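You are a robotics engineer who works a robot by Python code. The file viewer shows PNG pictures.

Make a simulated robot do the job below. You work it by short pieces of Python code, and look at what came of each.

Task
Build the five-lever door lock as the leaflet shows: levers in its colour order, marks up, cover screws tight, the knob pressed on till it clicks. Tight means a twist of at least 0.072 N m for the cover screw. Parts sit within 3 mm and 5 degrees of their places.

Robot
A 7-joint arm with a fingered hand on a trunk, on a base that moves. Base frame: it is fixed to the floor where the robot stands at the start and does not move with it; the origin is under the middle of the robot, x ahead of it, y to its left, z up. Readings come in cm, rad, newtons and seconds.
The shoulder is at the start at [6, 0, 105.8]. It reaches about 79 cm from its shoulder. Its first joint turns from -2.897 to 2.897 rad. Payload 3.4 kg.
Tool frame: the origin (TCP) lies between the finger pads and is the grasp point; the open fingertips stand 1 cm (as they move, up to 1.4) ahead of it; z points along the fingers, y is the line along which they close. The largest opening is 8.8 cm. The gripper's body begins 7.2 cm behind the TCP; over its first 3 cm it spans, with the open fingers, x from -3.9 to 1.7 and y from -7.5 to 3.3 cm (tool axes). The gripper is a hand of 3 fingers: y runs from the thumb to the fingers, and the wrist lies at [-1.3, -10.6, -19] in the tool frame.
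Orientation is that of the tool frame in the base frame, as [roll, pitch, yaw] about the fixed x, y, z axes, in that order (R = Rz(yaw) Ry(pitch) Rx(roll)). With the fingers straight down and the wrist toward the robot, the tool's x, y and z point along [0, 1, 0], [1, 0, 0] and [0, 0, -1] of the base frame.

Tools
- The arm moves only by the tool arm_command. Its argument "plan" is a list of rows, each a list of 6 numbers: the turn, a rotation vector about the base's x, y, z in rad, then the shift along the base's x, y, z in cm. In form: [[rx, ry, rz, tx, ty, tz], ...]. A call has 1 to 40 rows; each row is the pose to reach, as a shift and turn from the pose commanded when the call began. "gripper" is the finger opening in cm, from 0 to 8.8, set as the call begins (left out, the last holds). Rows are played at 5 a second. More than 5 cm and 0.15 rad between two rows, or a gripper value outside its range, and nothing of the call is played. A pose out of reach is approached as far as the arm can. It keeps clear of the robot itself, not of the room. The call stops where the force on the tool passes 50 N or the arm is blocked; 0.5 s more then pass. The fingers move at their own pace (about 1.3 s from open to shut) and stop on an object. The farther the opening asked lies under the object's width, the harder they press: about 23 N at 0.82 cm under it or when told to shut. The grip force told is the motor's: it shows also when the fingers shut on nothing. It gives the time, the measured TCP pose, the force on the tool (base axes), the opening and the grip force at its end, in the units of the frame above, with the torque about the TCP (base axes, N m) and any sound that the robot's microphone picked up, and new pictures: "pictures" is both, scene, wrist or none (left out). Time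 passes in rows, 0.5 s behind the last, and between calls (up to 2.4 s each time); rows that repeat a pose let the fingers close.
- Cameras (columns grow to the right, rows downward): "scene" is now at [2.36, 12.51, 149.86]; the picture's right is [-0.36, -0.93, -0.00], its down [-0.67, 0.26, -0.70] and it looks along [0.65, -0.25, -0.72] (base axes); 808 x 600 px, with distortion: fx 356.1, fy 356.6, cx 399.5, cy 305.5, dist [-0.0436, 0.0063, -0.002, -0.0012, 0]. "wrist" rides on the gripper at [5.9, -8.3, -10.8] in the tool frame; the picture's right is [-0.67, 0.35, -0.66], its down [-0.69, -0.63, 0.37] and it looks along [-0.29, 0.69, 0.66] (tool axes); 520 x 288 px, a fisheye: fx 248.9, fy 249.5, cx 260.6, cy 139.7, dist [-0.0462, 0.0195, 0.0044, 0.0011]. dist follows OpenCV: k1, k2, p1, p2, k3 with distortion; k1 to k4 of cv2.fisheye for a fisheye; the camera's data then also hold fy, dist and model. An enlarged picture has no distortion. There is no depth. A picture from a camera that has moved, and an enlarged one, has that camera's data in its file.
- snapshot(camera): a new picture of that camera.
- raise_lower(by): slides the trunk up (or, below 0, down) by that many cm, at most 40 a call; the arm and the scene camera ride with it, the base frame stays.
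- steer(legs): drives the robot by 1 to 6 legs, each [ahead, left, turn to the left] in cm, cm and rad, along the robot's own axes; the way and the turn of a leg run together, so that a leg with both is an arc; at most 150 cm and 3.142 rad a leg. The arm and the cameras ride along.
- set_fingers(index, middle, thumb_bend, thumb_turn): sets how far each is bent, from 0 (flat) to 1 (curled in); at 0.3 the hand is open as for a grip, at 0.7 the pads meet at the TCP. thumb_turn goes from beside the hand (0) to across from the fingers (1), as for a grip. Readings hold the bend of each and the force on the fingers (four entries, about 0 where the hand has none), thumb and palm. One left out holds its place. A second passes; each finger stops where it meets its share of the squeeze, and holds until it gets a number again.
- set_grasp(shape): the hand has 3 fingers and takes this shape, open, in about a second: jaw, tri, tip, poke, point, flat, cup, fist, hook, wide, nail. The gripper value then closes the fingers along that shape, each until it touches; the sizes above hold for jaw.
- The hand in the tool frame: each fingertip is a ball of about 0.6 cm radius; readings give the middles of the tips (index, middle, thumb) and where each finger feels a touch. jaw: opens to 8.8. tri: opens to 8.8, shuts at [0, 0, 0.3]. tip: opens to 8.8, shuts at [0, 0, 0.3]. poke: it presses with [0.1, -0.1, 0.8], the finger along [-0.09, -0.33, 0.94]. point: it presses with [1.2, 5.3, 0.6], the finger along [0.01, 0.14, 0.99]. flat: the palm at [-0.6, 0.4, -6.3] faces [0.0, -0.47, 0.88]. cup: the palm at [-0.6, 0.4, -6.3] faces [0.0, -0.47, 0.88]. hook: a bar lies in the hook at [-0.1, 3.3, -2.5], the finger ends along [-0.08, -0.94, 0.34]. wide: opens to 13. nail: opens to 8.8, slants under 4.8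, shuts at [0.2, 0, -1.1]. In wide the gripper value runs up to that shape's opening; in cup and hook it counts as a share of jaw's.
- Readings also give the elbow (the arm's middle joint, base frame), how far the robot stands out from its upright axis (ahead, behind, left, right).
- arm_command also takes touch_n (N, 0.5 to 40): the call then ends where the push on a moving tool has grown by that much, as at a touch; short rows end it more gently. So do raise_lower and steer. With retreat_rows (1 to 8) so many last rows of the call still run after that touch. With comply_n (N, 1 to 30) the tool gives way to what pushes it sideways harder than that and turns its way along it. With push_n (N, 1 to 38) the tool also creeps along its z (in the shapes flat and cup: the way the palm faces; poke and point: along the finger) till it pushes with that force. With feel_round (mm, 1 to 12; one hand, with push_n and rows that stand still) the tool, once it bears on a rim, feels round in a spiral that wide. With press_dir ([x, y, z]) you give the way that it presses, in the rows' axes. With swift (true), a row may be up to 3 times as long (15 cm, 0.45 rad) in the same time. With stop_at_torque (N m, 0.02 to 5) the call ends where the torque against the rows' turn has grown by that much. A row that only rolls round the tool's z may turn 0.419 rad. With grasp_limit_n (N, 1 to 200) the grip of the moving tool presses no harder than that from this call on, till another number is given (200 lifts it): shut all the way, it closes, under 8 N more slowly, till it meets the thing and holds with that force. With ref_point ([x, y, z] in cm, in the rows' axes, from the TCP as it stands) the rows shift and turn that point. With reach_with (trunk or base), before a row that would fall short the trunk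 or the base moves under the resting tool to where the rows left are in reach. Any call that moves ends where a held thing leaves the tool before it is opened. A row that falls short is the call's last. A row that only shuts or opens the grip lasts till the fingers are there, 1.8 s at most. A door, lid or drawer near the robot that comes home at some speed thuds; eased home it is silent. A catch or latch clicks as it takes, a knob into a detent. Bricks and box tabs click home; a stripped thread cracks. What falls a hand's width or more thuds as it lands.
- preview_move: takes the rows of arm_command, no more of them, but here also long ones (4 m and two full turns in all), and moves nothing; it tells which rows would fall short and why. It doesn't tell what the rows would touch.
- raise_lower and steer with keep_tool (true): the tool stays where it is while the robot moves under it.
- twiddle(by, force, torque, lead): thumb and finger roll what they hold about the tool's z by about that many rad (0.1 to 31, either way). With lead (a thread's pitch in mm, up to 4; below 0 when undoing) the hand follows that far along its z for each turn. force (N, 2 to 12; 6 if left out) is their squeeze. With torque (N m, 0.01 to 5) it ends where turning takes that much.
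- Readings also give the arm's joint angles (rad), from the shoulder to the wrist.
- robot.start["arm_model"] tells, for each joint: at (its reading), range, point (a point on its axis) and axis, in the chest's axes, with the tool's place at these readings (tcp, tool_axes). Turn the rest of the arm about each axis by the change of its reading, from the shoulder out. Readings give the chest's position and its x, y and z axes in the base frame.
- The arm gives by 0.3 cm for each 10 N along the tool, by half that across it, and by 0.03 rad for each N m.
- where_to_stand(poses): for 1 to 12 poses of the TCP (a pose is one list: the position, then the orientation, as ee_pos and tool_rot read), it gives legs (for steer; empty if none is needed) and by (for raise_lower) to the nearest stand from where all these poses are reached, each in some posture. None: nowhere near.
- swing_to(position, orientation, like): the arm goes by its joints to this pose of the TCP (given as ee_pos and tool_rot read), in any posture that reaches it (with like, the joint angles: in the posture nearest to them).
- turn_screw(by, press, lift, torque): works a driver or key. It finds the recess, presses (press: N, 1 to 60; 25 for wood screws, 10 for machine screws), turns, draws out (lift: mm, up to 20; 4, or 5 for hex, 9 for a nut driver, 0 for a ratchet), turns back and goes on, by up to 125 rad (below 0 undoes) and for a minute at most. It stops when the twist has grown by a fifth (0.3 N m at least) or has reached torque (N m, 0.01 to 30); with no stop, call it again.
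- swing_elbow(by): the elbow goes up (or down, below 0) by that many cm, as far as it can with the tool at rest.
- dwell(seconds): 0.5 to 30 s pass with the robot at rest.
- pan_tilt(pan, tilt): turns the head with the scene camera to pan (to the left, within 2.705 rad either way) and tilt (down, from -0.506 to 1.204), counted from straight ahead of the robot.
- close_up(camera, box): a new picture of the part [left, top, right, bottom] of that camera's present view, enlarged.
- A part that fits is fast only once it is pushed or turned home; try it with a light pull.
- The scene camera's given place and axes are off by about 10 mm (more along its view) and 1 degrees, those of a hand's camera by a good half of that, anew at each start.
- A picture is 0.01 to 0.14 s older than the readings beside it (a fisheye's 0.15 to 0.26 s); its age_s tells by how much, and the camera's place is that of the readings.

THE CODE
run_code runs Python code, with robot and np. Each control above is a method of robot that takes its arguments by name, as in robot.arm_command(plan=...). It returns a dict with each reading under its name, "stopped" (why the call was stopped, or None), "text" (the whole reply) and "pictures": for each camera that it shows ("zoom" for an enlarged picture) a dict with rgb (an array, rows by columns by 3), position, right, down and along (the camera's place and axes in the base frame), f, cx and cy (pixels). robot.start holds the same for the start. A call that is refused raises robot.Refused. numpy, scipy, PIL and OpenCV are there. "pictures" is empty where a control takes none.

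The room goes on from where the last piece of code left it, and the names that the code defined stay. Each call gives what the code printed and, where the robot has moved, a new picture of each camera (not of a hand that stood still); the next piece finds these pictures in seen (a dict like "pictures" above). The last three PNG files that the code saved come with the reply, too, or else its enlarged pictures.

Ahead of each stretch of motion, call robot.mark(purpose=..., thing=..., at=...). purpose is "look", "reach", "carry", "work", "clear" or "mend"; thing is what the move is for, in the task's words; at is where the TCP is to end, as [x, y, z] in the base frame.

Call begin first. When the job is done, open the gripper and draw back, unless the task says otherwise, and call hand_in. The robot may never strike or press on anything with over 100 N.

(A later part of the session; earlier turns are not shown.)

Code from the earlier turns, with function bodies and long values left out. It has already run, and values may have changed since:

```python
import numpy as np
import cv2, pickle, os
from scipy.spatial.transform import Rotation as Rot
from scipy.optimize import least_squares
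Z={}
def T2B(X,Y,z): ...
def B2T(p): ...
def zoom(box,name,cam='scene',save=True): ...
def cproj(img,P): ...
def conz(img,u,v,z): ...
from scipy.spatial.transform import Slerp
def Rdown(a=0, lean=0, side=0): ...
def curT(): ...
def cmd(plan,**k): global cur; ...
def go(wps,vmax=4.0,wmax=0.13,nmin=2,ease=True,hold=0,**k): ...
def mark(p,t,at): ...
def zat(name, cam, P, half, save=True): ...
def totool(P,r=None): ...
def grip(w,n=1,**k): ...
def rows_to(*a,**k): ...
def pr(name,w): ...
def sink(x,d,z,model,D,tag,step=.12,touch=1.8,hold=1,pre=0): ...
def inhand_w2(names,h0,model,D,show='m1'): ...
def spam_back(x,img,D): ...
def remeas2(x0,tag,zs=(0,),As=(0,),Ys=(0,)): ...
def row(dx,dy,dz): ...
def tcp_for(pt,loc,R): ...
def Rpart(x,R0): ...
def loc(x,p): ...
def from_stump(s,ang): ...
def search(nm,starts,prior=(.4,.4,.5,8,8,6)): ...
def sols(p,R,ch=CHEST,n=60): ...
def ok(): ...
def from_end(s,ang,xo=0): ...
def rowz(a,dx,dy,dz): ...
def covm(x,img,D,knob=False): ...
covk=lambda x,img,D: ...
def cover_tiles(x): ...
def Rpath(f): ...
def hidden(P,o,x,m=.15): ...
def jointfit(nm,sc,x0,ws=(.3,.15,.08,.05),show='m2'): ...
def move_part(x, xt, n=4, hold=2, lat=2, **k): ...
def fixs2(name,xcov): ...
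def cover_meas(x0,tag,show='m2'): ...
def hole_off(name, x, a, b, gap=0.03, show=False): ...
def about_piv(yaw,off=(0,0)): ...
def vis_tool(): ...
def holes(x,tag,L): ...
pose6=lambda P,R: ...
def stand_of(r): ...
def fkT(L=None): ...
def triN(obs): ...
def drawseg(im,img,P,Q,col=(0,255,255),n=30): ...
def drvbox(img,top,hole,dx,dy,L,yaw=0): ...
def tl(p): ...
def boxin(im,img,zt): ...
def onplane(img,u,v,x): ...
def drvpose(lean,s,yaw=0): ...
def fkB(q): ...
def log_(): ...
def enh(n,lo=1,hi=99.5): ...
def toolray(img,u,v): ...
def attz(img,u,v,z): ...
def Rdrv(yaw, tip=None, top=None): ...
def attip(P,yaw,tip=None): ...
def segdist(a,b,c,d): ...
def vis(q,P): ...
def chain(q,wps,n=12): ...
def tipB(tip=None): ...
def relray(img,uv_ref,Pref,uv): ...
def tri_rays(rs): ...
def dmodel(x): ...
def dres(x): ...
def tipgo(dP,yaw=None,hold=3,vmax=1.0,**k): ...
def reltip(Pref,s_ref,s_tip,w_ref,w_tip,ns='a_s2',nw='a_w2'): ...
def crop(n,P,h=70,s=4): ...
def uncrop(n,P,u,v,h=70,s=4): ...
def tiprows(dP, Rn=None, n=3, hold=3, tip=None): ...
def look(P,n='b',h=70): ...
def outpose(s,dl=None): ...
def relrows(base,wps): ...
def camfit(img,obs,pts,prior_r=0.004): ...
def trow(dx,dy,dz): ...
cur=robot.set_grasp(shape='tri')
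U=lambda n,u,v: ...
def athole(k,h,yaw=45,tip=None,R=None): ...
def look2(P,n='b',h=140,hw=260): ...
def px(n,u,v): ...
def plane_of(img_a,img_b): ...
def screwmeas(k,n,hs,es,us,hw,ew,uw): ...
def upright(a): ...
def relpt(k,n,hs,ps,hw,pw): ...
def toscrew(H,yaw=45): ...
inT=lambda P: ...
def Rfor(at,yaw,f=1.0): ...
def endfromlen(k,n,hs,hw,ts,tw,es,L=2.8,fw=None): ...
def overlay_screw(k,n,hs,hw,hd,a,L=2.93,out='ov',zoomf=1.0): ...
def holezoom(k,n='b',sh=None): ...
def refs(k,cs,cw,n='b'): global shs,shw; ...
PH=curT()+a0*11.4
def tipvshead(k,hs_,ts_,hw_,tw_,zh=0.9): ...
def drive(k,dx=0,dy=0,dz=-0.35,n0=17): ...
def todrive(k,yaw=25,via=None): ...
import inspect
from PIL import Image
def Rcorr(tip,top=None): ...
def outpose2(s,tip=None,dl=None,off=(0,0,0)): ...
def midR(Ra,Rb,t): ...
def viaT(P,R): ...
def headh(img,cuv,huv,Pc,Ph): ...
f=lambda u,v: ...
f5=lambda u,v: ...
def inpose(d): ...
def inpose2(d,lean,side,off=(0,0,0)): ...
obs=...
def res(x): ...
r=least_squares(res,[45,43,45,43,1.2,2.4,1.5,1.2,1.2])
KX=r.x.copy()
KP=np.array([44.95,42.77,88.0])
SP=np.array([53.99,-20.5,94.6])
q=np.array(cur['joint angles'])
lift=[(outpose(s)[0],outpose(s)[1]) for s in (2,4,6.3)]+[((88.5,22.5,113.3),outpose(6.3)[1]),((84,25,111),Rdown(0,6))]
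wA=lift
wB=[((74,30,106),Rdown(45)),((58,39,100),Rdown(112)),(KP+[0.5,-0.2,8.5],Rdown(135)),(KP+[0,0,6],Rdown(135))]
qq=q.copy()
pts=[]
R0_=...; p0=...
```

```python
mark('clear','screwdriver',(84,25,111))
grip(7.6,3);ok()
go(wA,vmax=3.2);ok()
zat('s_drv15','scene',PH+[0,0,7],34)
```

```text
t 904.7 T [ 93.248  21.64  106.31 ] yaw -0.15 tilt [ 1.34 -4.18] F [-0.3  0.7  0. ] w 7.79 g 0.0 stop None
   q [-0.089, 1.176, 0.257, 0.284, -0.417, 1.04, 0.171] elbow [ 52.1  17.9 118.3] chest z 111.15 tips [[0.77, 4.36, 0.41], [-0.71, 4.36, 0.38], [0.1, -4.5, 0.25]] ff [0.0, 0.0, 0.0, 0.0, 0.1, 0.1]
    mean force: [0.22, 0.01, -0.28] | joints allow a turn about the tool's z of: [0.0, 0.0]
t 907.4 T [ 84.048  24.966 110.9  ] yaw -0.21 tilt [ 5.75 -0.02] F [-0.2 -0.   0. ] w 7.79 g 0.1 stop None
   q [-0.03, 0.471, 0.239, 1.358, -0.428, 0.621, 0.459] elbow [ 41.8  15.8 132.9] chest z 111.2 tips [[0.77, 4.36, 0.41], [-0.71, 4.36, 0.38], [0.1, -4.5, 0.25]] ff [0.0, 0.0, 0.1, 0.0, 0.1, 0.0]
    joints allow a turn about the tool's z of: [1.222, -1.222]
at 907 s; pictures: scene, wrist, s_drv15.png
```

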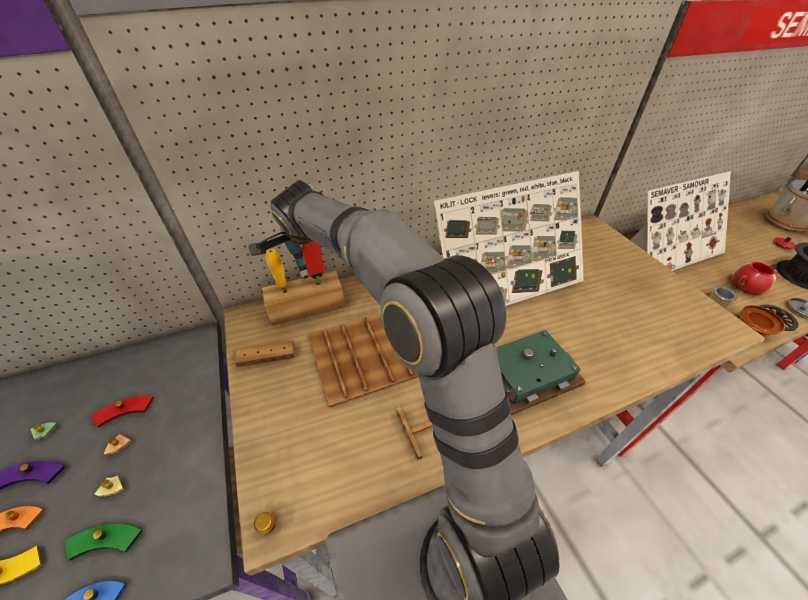

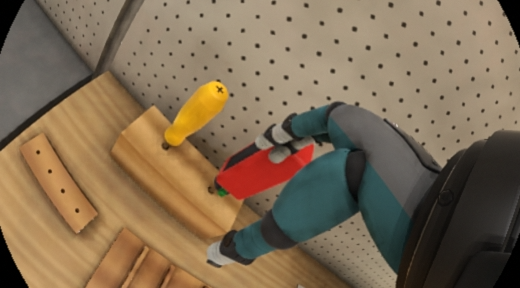

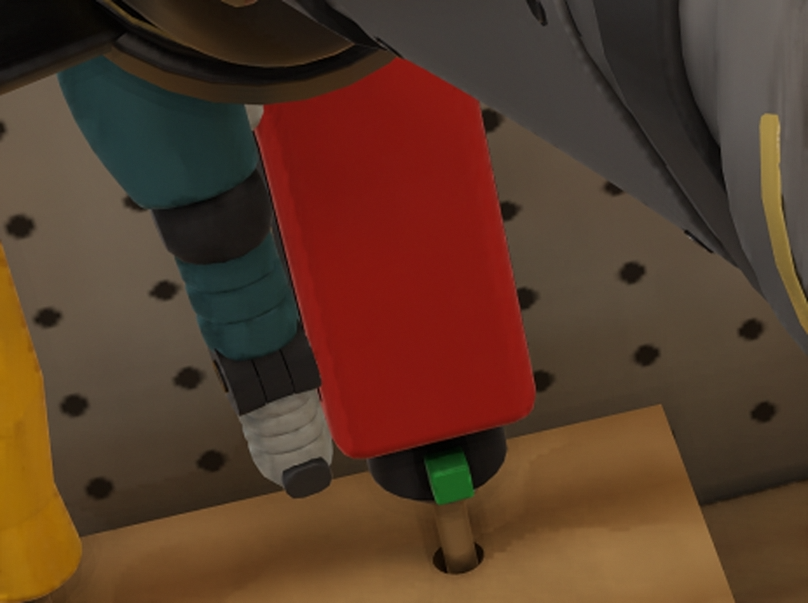

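```python
mark('reach','knob',KP+[0,0,2.2])
go(wB,vmax=4.2,hold=2,gripper=5.4);ok()
zat('kw1','wrist',KP+[0,0,1.8],40);zat('ks1','scene',KP+[0,0,3],40)
```

```text
t 912.8 T [45.015 42.964 94.15 ] yaw 135.13 tilt [-0.39  0.23] F [-0.1  0.3  0.4] w 5.26 g 0.1 stop None
   q [0.391, 0.785, 1.241, 2.119, -0.117, 0.754, -1.532] elbow [ 45.6  10.5 129. ] chest z 111.15 tips [[0.68, 3.32, 0.27], [-0.68, 3.27, 0.32], [-0.07, -3.3, 0.22]] ff [0.0, 0.0, 0.0, 0.0, 0.0, 0.0]
    mean force: [0.09, 0.27, -0.45] | joints allow a turn about the tool's z of: [1.222, -2.618]
at 913 s; pictures: scene, wrist, kw1.png, ks1.png
```

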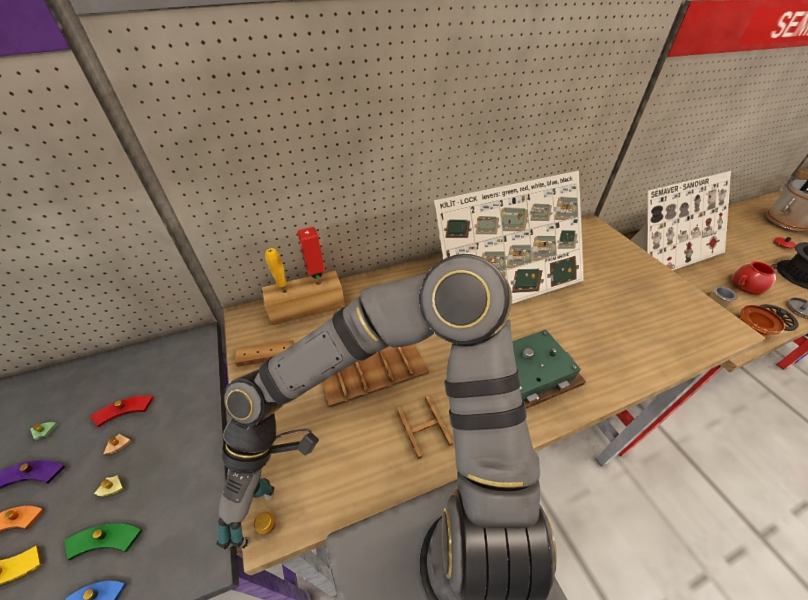

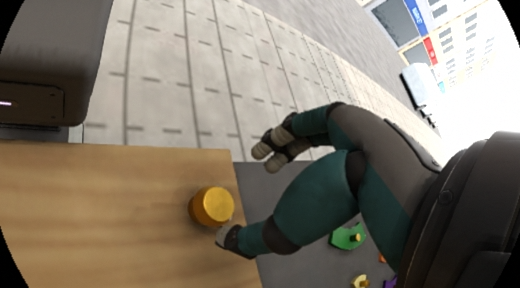

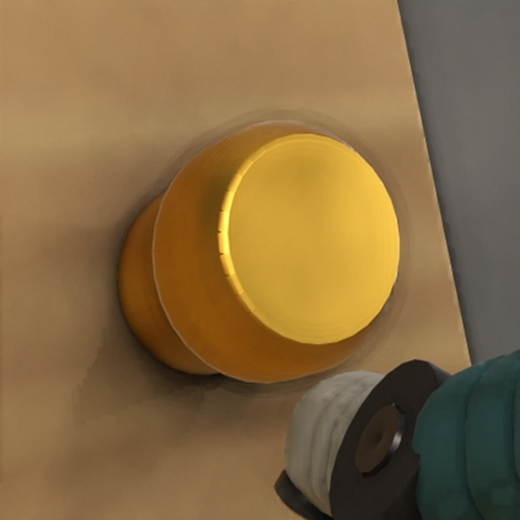

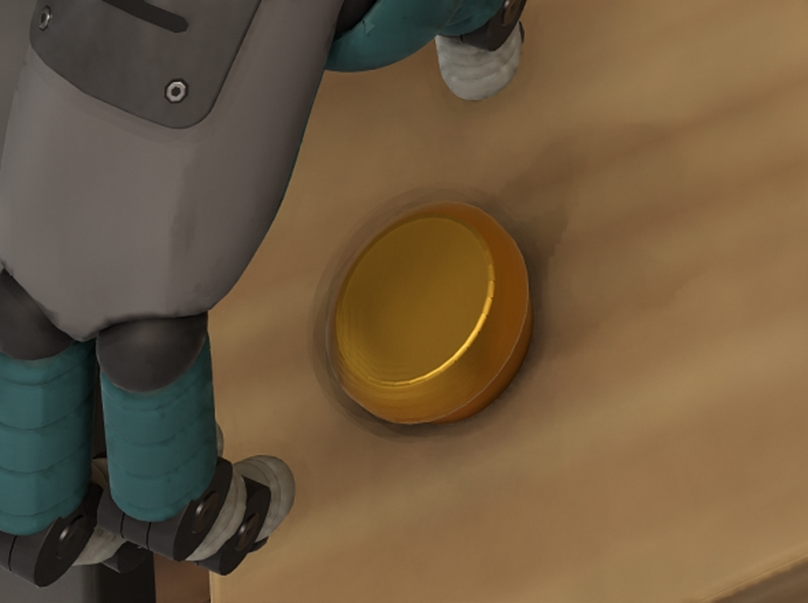

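```python
ow={'t':[(312,134),(360,152),(390,195),(399,240),(392,285),(360,328),(315,344),(275,335),(240,300),(221,250),(224,200),(255,155)],
 'h':[(270,122),(215,143),(175,180),(156,225),(155,280),(175,330),(215,370),(262,383)],'b':[(150,205),(125,240),(119,280),(130,325),(160,360),(200,375)]}
def fitk(n,ow,x0,free=False):
    def res(x):
        r=[]
        for key,(rr_,zz) in {'t':(x[3],x[4]),'h':(1.6,x[5]),'b':(x[6],0)}.items():
            for u,v in ow.get(key,[]): r.append(np.linalg.norm(B2T(conz(n,u,v,x[2]+zz))[:2]-x[:2])-rr_)
        return np.r_[r,(x[3:]-[1.31,2.8,1.6,1.27])*[0.3,0.1,0.1,0.3]]
    r=least_squares(res,np.r_[x0,1.3,2.8,1.6,1.27]);print(r.x.round(3),np.abs(r.fun).max().round(3),(0.01*np.sqrt(np.diag(np.linalg.inv(r.jac.T@r.jac)))).round(3));return r.x
kx=fitk('kw1',ow,KP);print(totool(T2B(kx[0],kx[1],kx[2]+1.9)).round(2),fkT(),curT())
im=Z['kw1']['rgb'].copy()
for rr_,zz,c in [(kx[3],kx[4],(255,0,0)),(1.6,kx[5],(0,255,255)),(1.6,2.0,(0,255,0)),(1.6,2.3,(0,0,255)),(kx[6],0,(255,0,255))]:
    a=np.linspace(0,2*np.pi,90)
    for u in cproj('kw1',np.array([T2B(kx[0]+rr_*np.cos(t),kx[1]+rr_*np.sin(t),kx[2]+zz) for t in a])): im[int(round(u[1])),int(round(u[0]))]=c
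Image.fromarray(cv2.resize(im[100:400,100:420],None,fx=3,fy=3,interpolation=cv2.INTER_NEAREST)).save('kfit.png')
```

```text
[45.144 42.425 88.442  1.262  2.639  1.68   1.238] 0.062 [0.006 0.031 0.061 0.005 0.028 0.028 0.01 ]
[ 0.28 -0.5   3.81] [44.867 42.702 94.028] [45.015 42.964 94.15 ]
at 913 s; pictures: kfit.png
```

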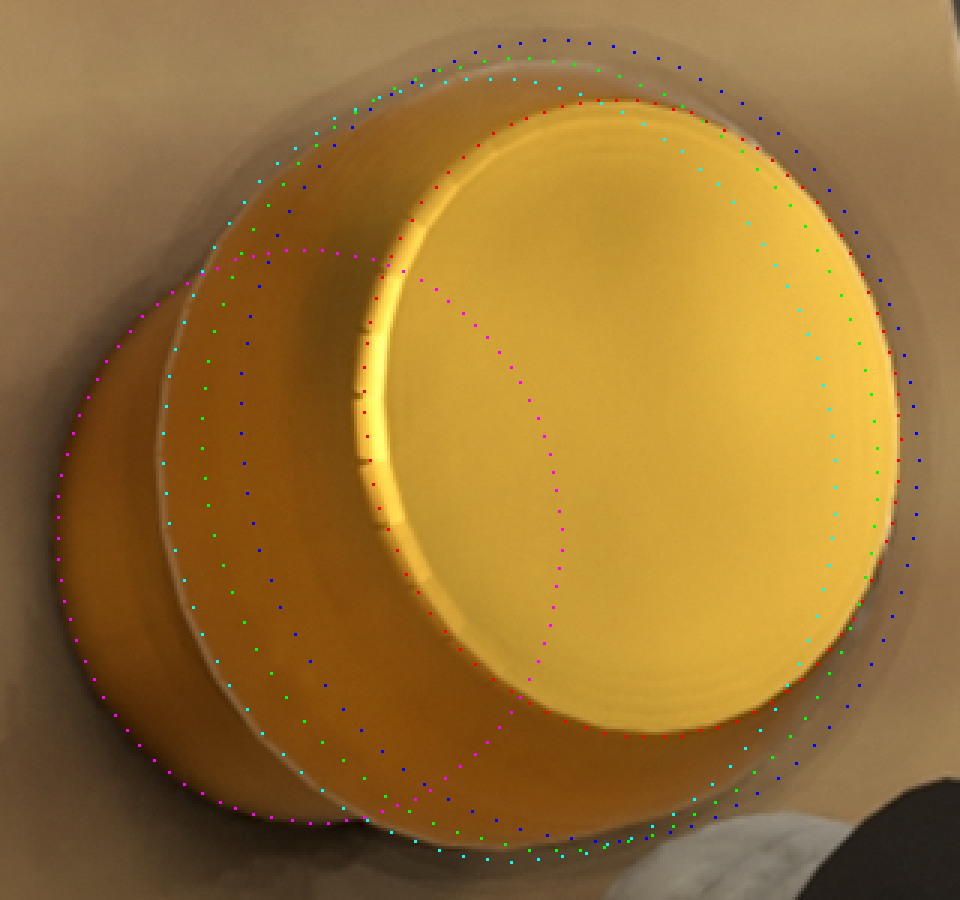

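```python
def res(x,zb):
    r=[]
    for key,(rr_,zz) in {'t':(x[2],x[3]),'b':(x[4],0)}.items():
        for u,v in ow[key]: r.append(np.linalg.norm(B2T(conz('kw1',u,v,zb+zz))[:2]-x[:2])-rr_)
    return np.array(r)
for zb in (87.9,88.1,88.3):
    r=least_squares(res,[45,42.7,1.3,2.8,1.27],args=(zb,));x=r.x;print(zb,x.round(3),np.abs(r.fun).max().round(3),totool(T2B(x[0],x[1],zb+2)).round(2))
    if zb==88.1: kx=x.copy()
sil=ow['h']+[(300,121),(330,133),(300,378),(330,367),(350,355)]
for zz in np.arange(1.0,2.81,0.2):
    d=[np.linalg.norm(B2T(conz('kw1',u,v,88.1+zz))[:2]-kx[:2]) for u,v in sil];print(round(zz,1),np.round(min(d),2),np.round(d,2))
```

```text
87.9 [45.095 42.732  1.301  2.726  1.274] 0.04 [ 0.1  -0.25  4.25]
88.1 [45.113 42.618  1.287  2.695  1.26 ] 0.04 [ 0.17 -0.34  4.05]
88.3 [45.131 42.503  1.272  2.665  1.246] 0.039 [ 0.24 -0.44  3.85]
1.0 1.28 [1.96 1.6  1.42 1.32 1.28 1.3  1.4  1.53 2.17 2.32 1.67 1.85 2.  ]
1.2 1.39 [1.87 1.58 1.46 1.41 1.39 1.39 1.46 1.54 2.07 2.19 1.64 1.78 1.91]
1.4 1.49 [1.8  1.57 1.51 1.49 1.49 1.49 1.53 1.55 1.96 2.07 1.61 1.72 1.82]
1.6 1.56 [1.72 1.56 1.56 1.58 1.6  1.6  1.6  1.58 1.86 1.94 1.59 1.66 1.74]
1.8 1.57 [1.66 1.57 1.63 1.68 1.71 1.7  1.67 1.61 1.76 1.82 1.58 1.62 1.67]
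2.0 1.58 [1.61 1.59 1.69 1.77 1.81 1.8  1.75 1.65 1.68 1.7  1.58 1.58 1.61]
2.2 1.56 [1.56 1.62 1.77 1.87 1.92 1.9  1.84 1.7  1.6  1.59 1.6  1.56 1.56]
2.4 1.49 [1.53 1.65 1.84 1.96 2.03 2.01 1.92 1.76 1.53 1.49 1.62 1.54 1.52]
2.6 1.39 [1.51 1.7  1.93 2.06 2.13 2.11 2.01 1.82 1.47 1.39 1.65 1.54 1.49]
2.8 1.3 [1.5  1.75 2.01 2.16 2.24 2.22 2.1  1.89 1.42 1.3  1.69 1.55 1.47]
at 913 s; pictures: none, as the robot has not moved
```

```python
mark('reach','knob',KP+[0,0,2.2])
d=np.array([0.1,-0.3,3.85])
cmd([trow(*(d*np.array([a,a,b]))) for a,b in ((0.6,0.25),(1,0.55),(1,0.85),(1,1))]+[trow(*d)],touch_n=4);ok()
zat('kw2','wrist',KP+[0,0,1.8],60)
```

```text
t 914.9 T [45.02  42.563 90.22 ] yaw 135.13 tilt [-0.39  0.23] F [-0.9  0.4 -0.7] w 5.26 g 0.1 stop None
   q [0.325, 0.862, 1.127, 2.122, -0.178, 0.672, -1.56] elbow [ 47.4  11.1 127.1] chest z 111.15 tips [[0.68, 3.32, 0.27], [-0.68, 3.27, 0.32], [-0.07, -3.3, 0.22]] ff [0.0, 0.0, 0.0, 0.0, 0.1, 0.1]
    joints allow a turn about the tool's z of: [1.047, -2.618]
at 915 s; pictures: scene, wrist, kw2.png
```

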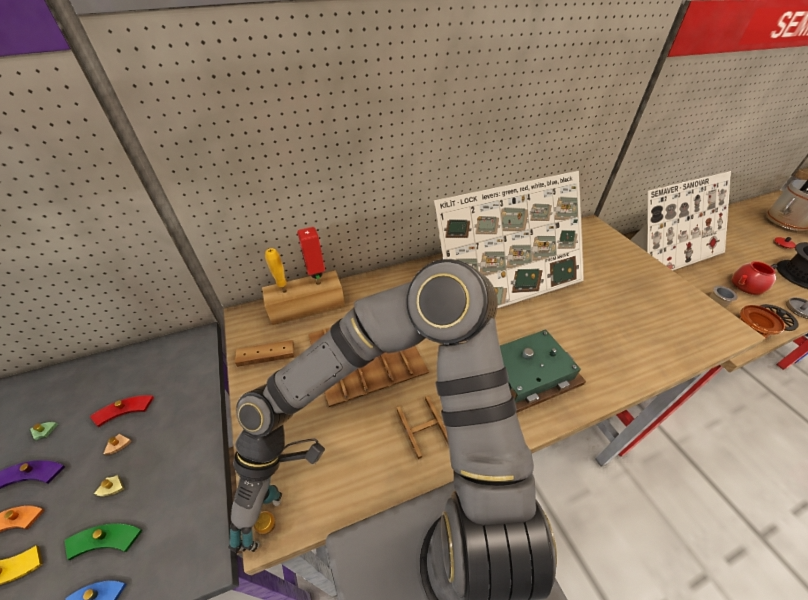

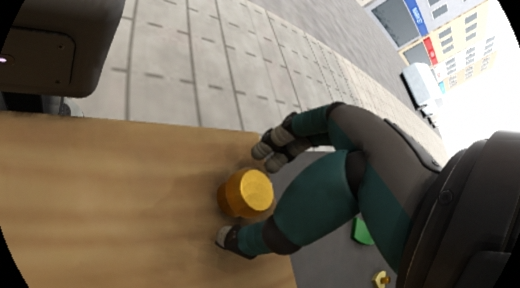

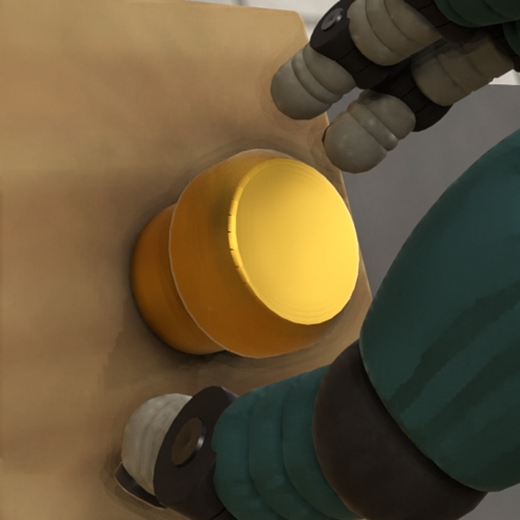

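```python
def ktool(n,t,b=(),tilt=False):
    def res(x):
        ax=np.array([x[3],x[4],1.]) if tilt else np.array([0,0,1.]);ax=ax/np.linalg.norm(ax);r=[]
        for pts,rr_,zz in ((t,1.29,0),(b,1.265,2.71)):
            c=x[:3]+ax*zz
            for u,v in pts:
                o,d=toolray(n,u,v);P=o+d*((c-o)@ax)/(d@ax);r.append(np.linalg.norm(P-c)-rr_)
        return np.r_[r,x[3:]*0.01]
    r=least_squares(res,[0,0,-0.5,0,0]);x=r.x
    print('top centre',x[:3].round(2),'tilt',np.degrees(x[3:]).round(1),'base',(x[:3]+np.array([x[3],x[4],1.])*2.71).round(2),np.abs(r.fun).max().round(3));return x
t2=[(280,158),(320,170),(348,203),(359,250),(351,290),(325,320),(295,322),(262,300),(238,265),(229,225),(235,190),(253,168)]
b2=[(165,208),(140,235),(132,270),(140,310),(165,343),(200,354)]
ktool('kw2',t2,b2);ktool('kw2',t2,b2,True)
```

```text
top centre [-0.1  -0.1  -0.49] tilt [0. 0.] base [-0.1  -0.1   2.22] 0.046
top centre [-0.09 -0.09 -0.49] tilt [-0.9 -0.6] base [-0.13 -0.12  2.22] 0.046
at 915 s; pictures: none, as the robot has not moved
```

```python
grip(0,3,grasp_limit_n=200);ok()
zat('kw3','wrist',KP+[0,0,1.8],60)
```

```text
t 917.0 T [45.018 42.573 90.2  ] yaw 135.13 tilt [-0.35  0.27] F [ 0.4  0.4 -0.3] w 2.09 g 15.9 stop None
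   q [0.325, 0.862, 1.127, 2.122, -0.178, 0.67, -1.56] elbow [ 47.4  11.1 127.1] chest z 111.15 tips [[0.83, 1.72, 0.24], [-0.68, 1.72, 0.33], [0.03, -2.02, 0.19]] ff [7.6, 8.4, 0.0, 0.1, 15.6, 0.0]
    mean force: [-0.03, 0.01, 0.09] | touch: [[0.77, 1.42, 0.3], [-0.7, 1.35, 0.29], [-0.06, -1.62, 0.17]] | joints allow a turn about the tool's z of: [1.047, -2.618]
at 917 s; pictures: scene, wrist, kw3.png
```

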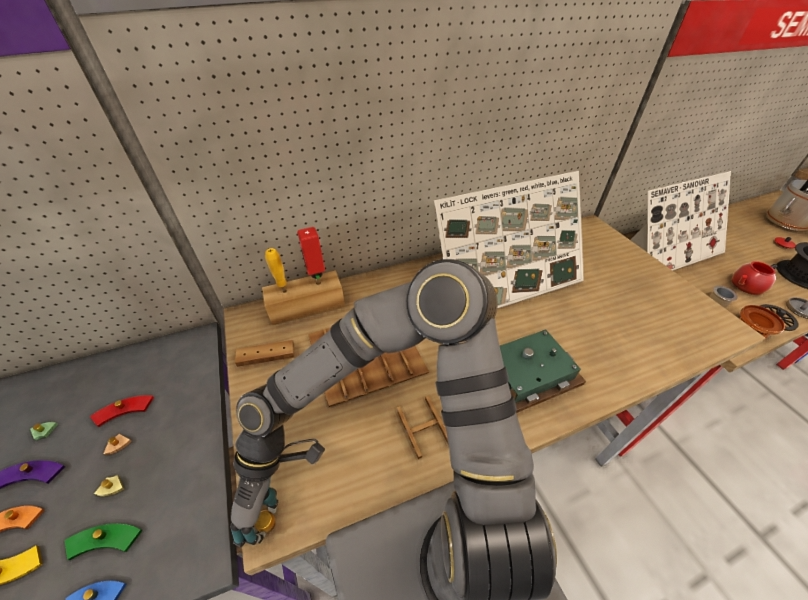

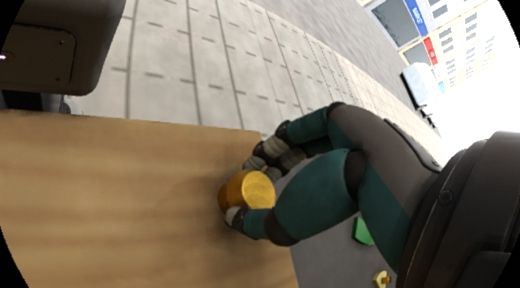

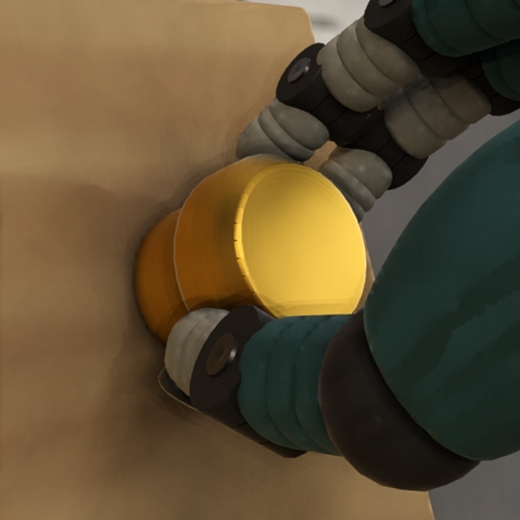

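```python
mark('carry','knob',SP+[0,0,0.9])
cmd([row(0,0,0.4),row(0,0,1.2),row(0.3,-0.3,2.2),row(0.8,-0.8,3.0),row(0.8,-0.8,3.0)]);ok()
zat('kw4','wrist',curT()+[0,0,-0.4],60)
Image.fromarray(np.hstack([Z['kw3']['rgb'],Z['kw4']['rgb']])).save('cmp.png')
```

```text
t 918.5 T [45.938 41.964 93.24 ] yaw 135.13 tilt [-0.35  0.27] F [ 0.   0.4 -1.2] w 2.15 g 23.0 stop None
   q [0.415, 0.806, 1.218, 2.117, -0.136, 0.763, -1.566] elbow [ 46.1   9.6 128.3] chest z 111.15 tips [[0.57, 1.74, 0.25], [-0.9, 1.66, 0.29], [-0.01, -1.89, 0.23]] ff [11.1, 11.3, 0.0, 0.0, 21.4, 0.0]
    touch: [[0.6, 1.41, 0.3], [-0.9, 1.38, 0.35], [-0.1, -1.58, 0.28]] | joints allow a turn about the tool's z of: [1.047, -2.618]
at 918 s; pictures: scene, wrist, kw4.png, cmp.png
```

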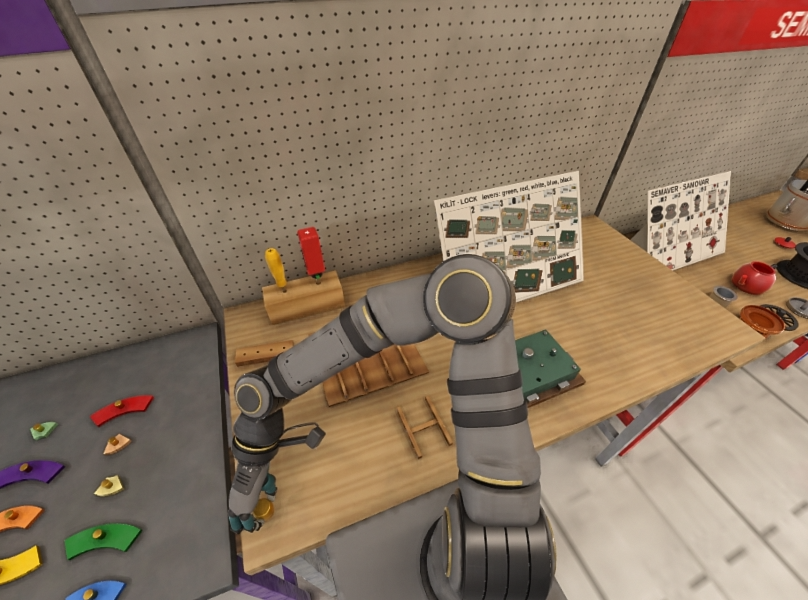

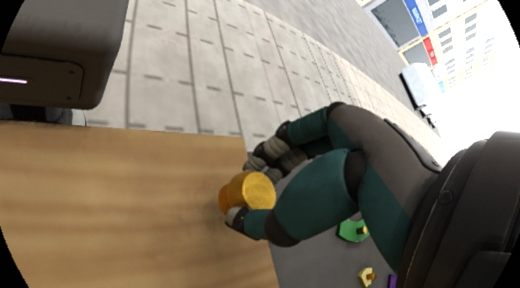

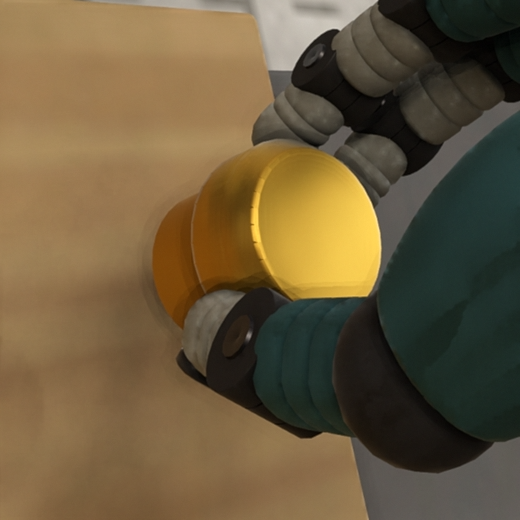

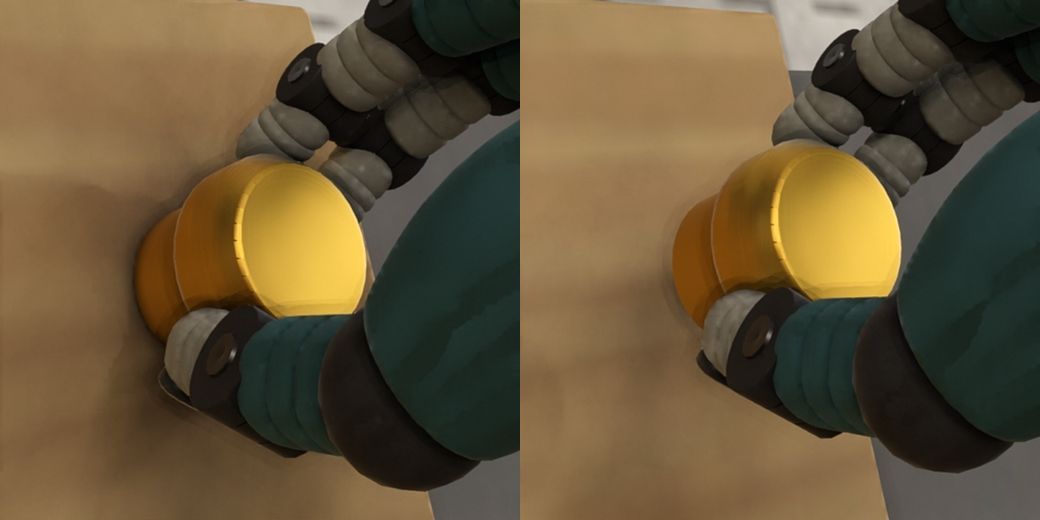

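```python
YK=43.6;KB=np.array([-0.15,-0.1,2.22])
def atk(P,yaw=None): 
    R=Rdown(YK if yaw is None else yaw);return np.array(P,float)-B2T(R@KB),R
wC=[((53,31,96),Rdown(118)),((57,8,99),Rdown(80)),((55.5,-12,100),Rdown(50)),atk(SP+[0,0,2.5])]
pr('C',wC)
for o in chain(np.array(cur['joint angles']),wC): print(o[0].round(2))
go(wC,vmax=3.8,hold=3);ok()
zat('kw5','wrist',SP+[0,0,1.5],50);zat('ks5','scene',SP+[0,0,1.5],24)
```

```text
C every row is in reach
[ 0.92  0.72  1.32  2.16 -0.07  0.87 -1.65]
[ 1.69  0.65  1.36  2.09 -0.    1.02 -1.74]
[ 1.83  0.76  1.11  1.7  -0.03  1.14 -1.68]
[ 1.76  0.91  0.99  1.39 -0.09  1.25 -1.69]
t 924.3 T [ 53.887 -20.367  99.36 ] yaw 43.85 tilt [-0.03 -0.1 ] F [ 0.6 -0.1 -0.6] w 2.11 g 23.1 stop None
   q [1.744, 0.904, 0.979, 1.384, -0.08, 1.262, -1.696] elbow [ 25.7  -6.9 125.8] chest z 111.09 tips [[0.62, 1.65, 0.36], [-0.9, 1.66, 0.29], [-0.15, -1.9, 0.18]] ff [9.8, 12.7, 0.1, 0.0, 21.3, 0.0]
    mean force: [0.03, -0.18, -0.95] | touch: [[0.52, 1.34, 0.39], [-0.81, 1.39, 0.32], [-0.27, -1.66, 0.17]] | joints allow a turn about the tool's z of: [1.571, -1.571]
at 924 s; pictures: scene, wrist, kw5.png, ks5.png
```

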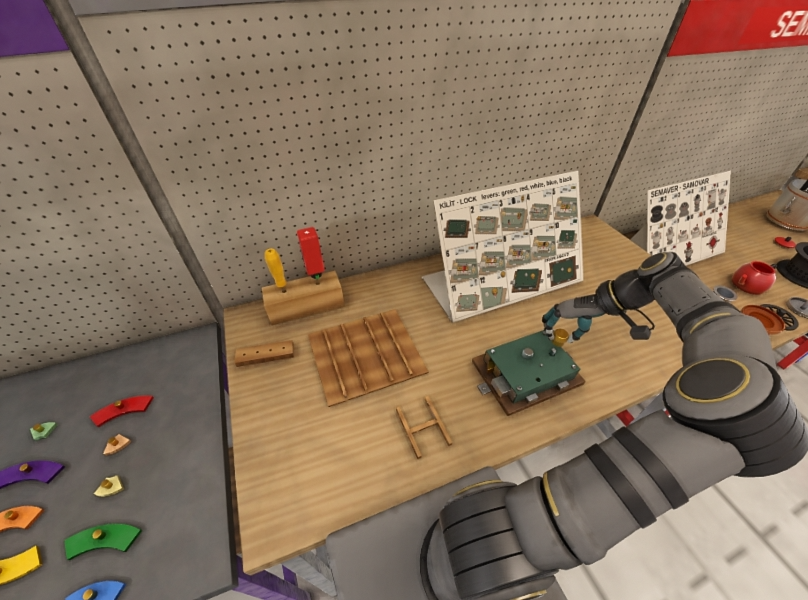

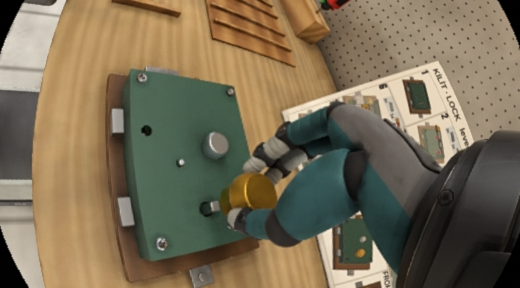

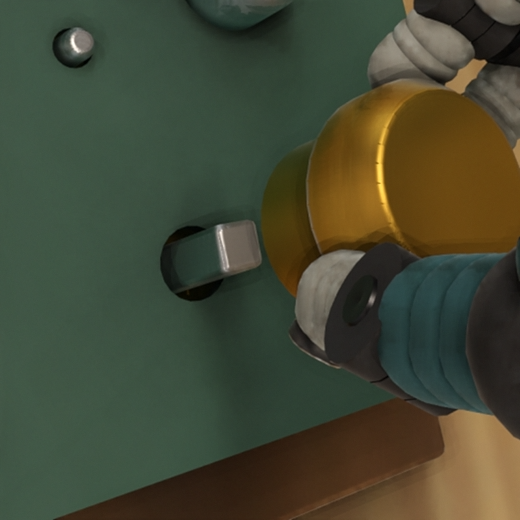

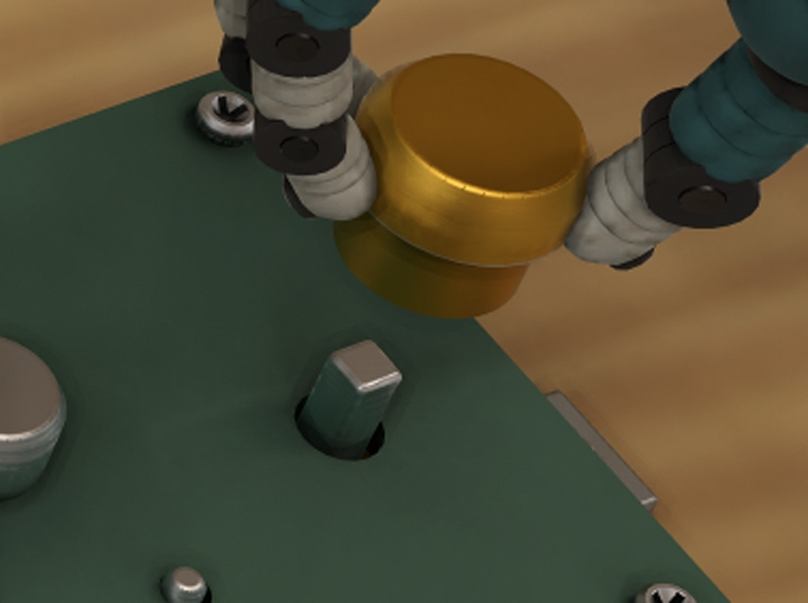

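```python
zoom([195,158,285,248],'kw6','wrist',save=False)
Image.fromarray(cv2.resize(enh('kw6'),None,fx=2,fy=2,interpolation=cv2.INTER_CUBIC)).save('kw6.png')
Image.fromarray(cv2.resize(enh('ks5')[30:480,240:660],None,fx=2.4,fy=2.4,interpolation=cv2.INTER_CUBIC)).save('ks6.png')
```

```text
at 924 s; pictures: kw6.png, ks6.png
```

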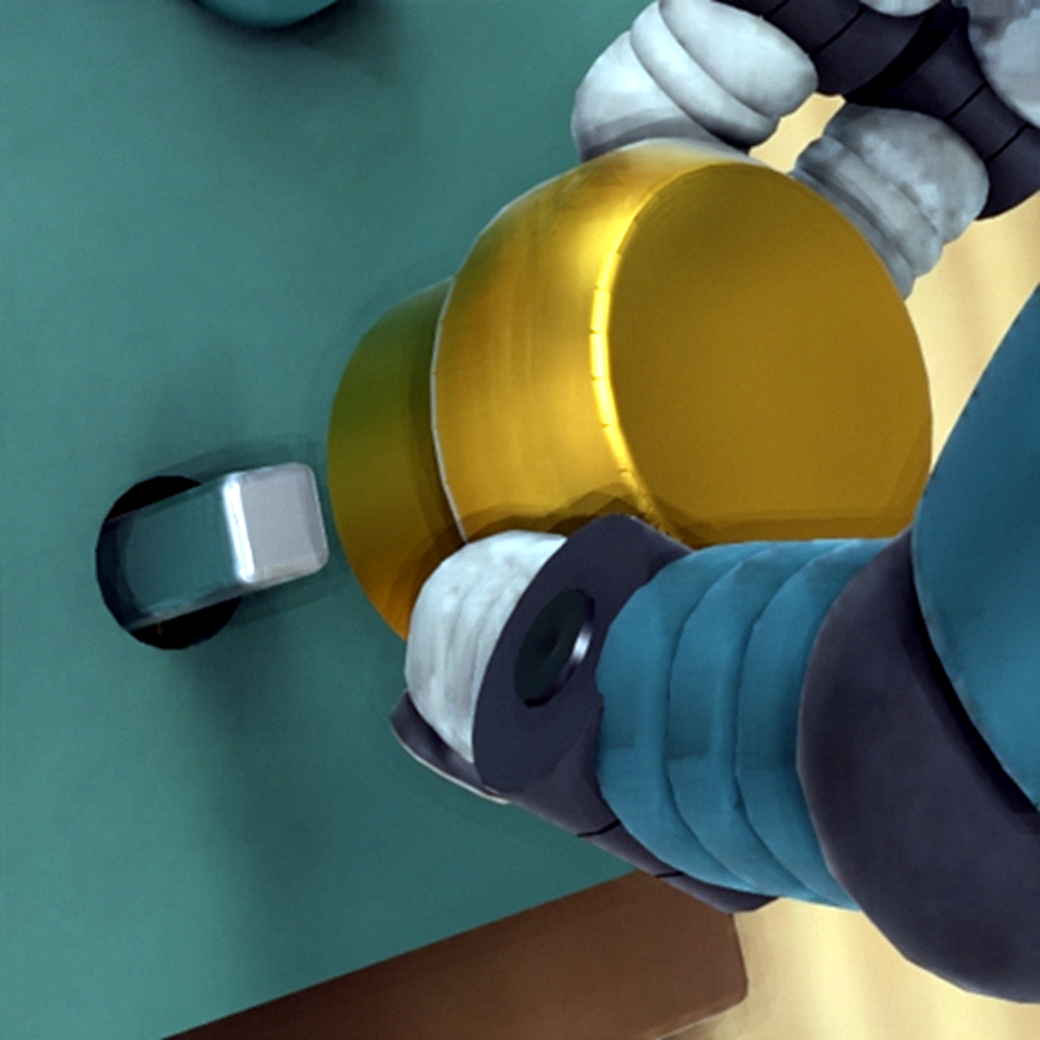

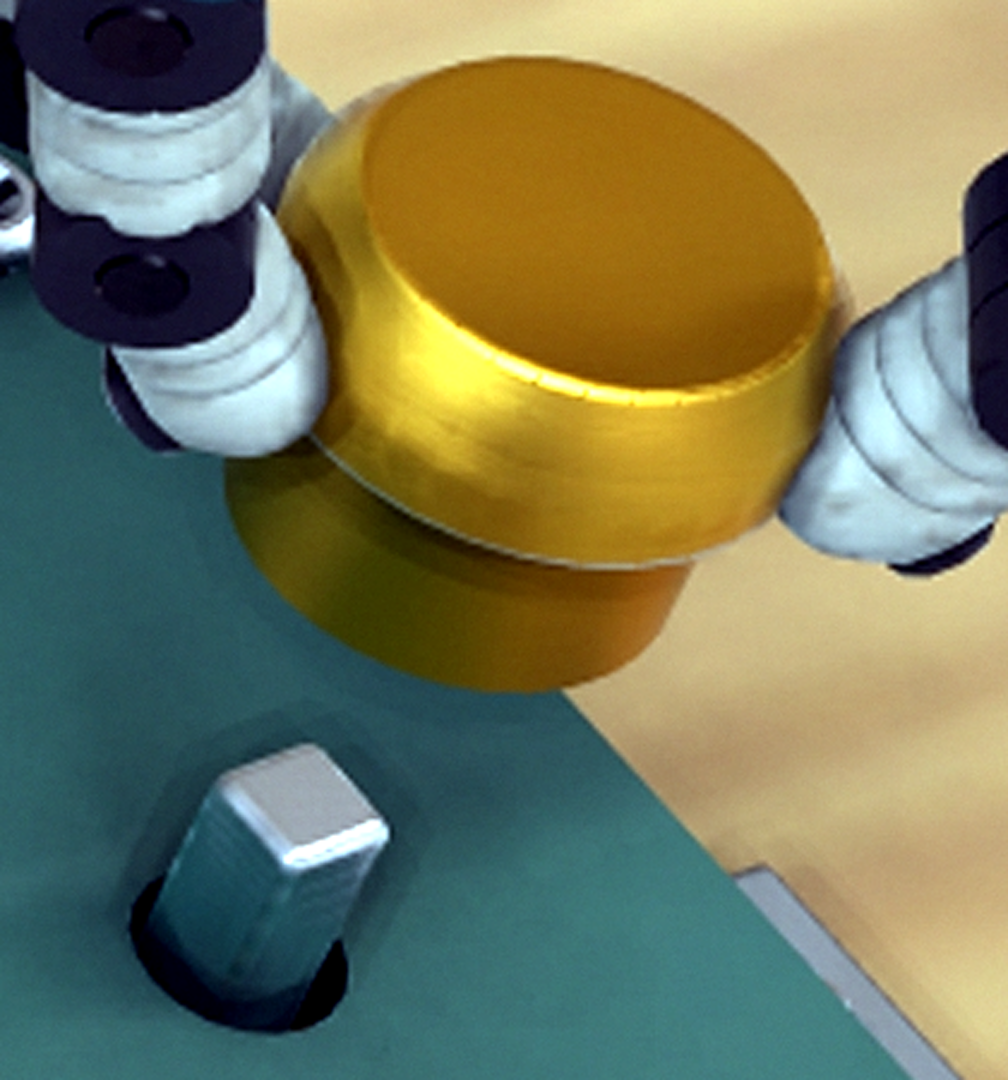

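```python
fw=lambda L:[((u+.5)/2-.5,(v+.5)/2-.5) for u,v in L];fs=lambda L:[(240+(u+.5)/2.4-.5,30+(v+.5)/2.4-.5) for u,v in L]
V={'kw6':(fw([(281,521)])[0],fw([(720,160),(780,172),(850,218),(905,300),(930,390),(930,460),(655,190),(612,255),(592,330),(598,410),(622,475)]),fw([(420,292),(370,328),(338,385),(328,450),(335,520),(360,585),(400,632)])),
   'ks5':(fs([(304,799)])[0],fs([(520,57),(620,72),(720,120),(800,205),(832,280),(815,345),(750,390),(660,403),(540,385),(440,325),(375,245),(360,160),(400,92),(455,65)]),fs([(226,480),(240,545),(290,602),(370,658),(450,686),(530,692),(600,675),(650,642)]))}
def krel(V,Pref):
    def res(x):
        ax=np.array([x[3],x[4],1.]);ax/=np.linalg.norm(ax);r=[]
        for n,(ref,t,b) in V.items():
            for pts,rr_,zz in ((t,x[5],x[7]),(b,x[6],0)):
                c=Pref+x[:3]+ax*zz
                for uv in pts:
                    o,d,sh=relray(n,ref,Pref,uv);o=B2T(o);d=B2T(d);P=o+d*((c-o)@ax)/(d@ax);r.append(np.linalg.norm(P-c)-rr_)
        return np.r_[r,(x[5:]-[1.29,1.265,2.71])*0.3]
    r=least_squares(res,[0,0,2.5,0,0,1.29,1.265,2.71]);x=r.x
    print('foot-ref',x[:3].round(3),'axis tilt deg',np.degrees(x[3:5]).round(2),x[5:].round(3),np.abs(r.fun).max().round(3),(0.015*np.sqrt(np.diag(np.linalg.inv(r.jac.T@r.jac)))).round(3))
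    for n,(ref,t,b) in V.items(): print(n,'shift',B2T(relray(n,ref,Pref,ref)[2]).round(2))
    return x
xk=krel(V,SP)
ktool('kw6',V['kw6'][1],V['kw6'][2],True)
for n,L in (('kw6',fw([(243,478),(305,468),(322,560),(255,578)])),('ks5',fs([(232,780),(310,748),(378,820),(298,850)]))):
    print(n,[(B2T(conz(n,*uv,94.6))-SP)[:2].round(2) for uv in L])
for uv in fs([(535,385),(588,398),(640,403),(690,402)]):
    o,d,sh=relray('ks5',V['ks5'][0],SP,uv);o=B2T(o);d=B2T(d);ax=np.r_[xk[3:5],1];c=SP+xk[:3]+ax*xk[7];P=o+d*((c-o)@ax)/(d@ax)-c;a=np.degrees(np.arctan2(P[1],P[0]));print(round(a,1),round(a%11.25,1))
for uv in fw([(598,289),(593,333),(593,378),(603,426),(622,470)]):
    o,d,sh=relray('kw6',V['kw6'][0],SP,uv);o=B2T(o);d=B2T(d);ax=np.r_[xk[3:5],1];c=SP+xk[:3]+ax*xk[7];P=o+d*((c-o)@ax)/(d@ax)-c;a=np.degrees(np.arctan2(P[1],P[0]));print('w',round(a,1),round(a%11.25,1))
```

```text
foot-ref [ 0.067 -0.164  2.54 ] axis tilt deg [ 0.31 -0.09] [1.327 1.3   2.706] 0.048 [0.01  0.009 0.015 0.005 0.005 0.006 0.011 0.015]
kw6 shift [-0.14 -0.02 -0.09]
ks5 shift [-0.01  0.02 -0.02]
top centre [-0.25 -0.16 -0.83] tilt [-0.2  0.4] base [-0.26 -0.14  1.88] 0.021
kw6 [array([-0.05,  0.38]), array([0.49, 0.37]), array([ 0.48, -0.3 ]), array([-0.1 , -0.33])]
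ks5 [array([0.31, 0.28]), array([ 0.33, -0.33]), array([-0.28, -0.35]), array([-0.28,  0.25])]
126.4 2.7
138.9 3.9
151.6 5.3
164.6 7.1
w 149.9 3.6
w 160.9 3.4
w 171.6 2.9
w -177.2 2.8
w -166.2 2.5
at 924 s; pictures: none, as the robot has not moved
```

```python
ZK0=curT()[2]-xk[2]   # TCP height at which the knob's foot meets the spindle's top
FK0=fkT()[2]-xk[2]
mark('carry','knob',curT()+[-0.07,0.15,-3.8])
dx,dy=-0.07,0.15
cmd([row(dx*.7,dy*.7,-0.6),row(dx,dy,-1.3),row(dx,dy,-1.9)]+[row(dx,dy,-z) for z in np.arange(2.2,3.75,0.25)],touch_n=2.5)
print('depth',ZK0-curT()[2],FK0-fkT()[2],cur.get('sound'))
zat('ks7','scene',SP+[0,0,1.5],24);zoom([195,158,285,248],'kw7','wrist')
```

```text
t 926.9 T [ 53.763 -20.325  95.71 ] yaw 43.85 tilt [-0.03 -0.1 ] F [ 0.1 -0.2  0. ] w 2.11 g 23.3 stop None
   q [1.733, 0.958, 0.942, 1.415, -0.103, 1.187, -1.728] elbow [ 25.9  -7.8 124.2] chest z 111.09 tips [[0.62, 1.65, 0.36], [-0.9, 1.66, 0.29], [-0.15, -1.9, 0.18]] ff [9.9, 12.7, 0.1, 0.0, 21.3, 0.0]
    touch: [[0.57, 1.23, 0.34], [-0.79, 1.36, 0.29], [-0.15, -1.6, 0.2]] | joints allow a turn about the tool's z of: [1.571, -1.745]
depth 1.1103098725840397 1.0849162801429912 None
at 927 s; pictures: scene, wrist, ks7.png, kw7.png
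```

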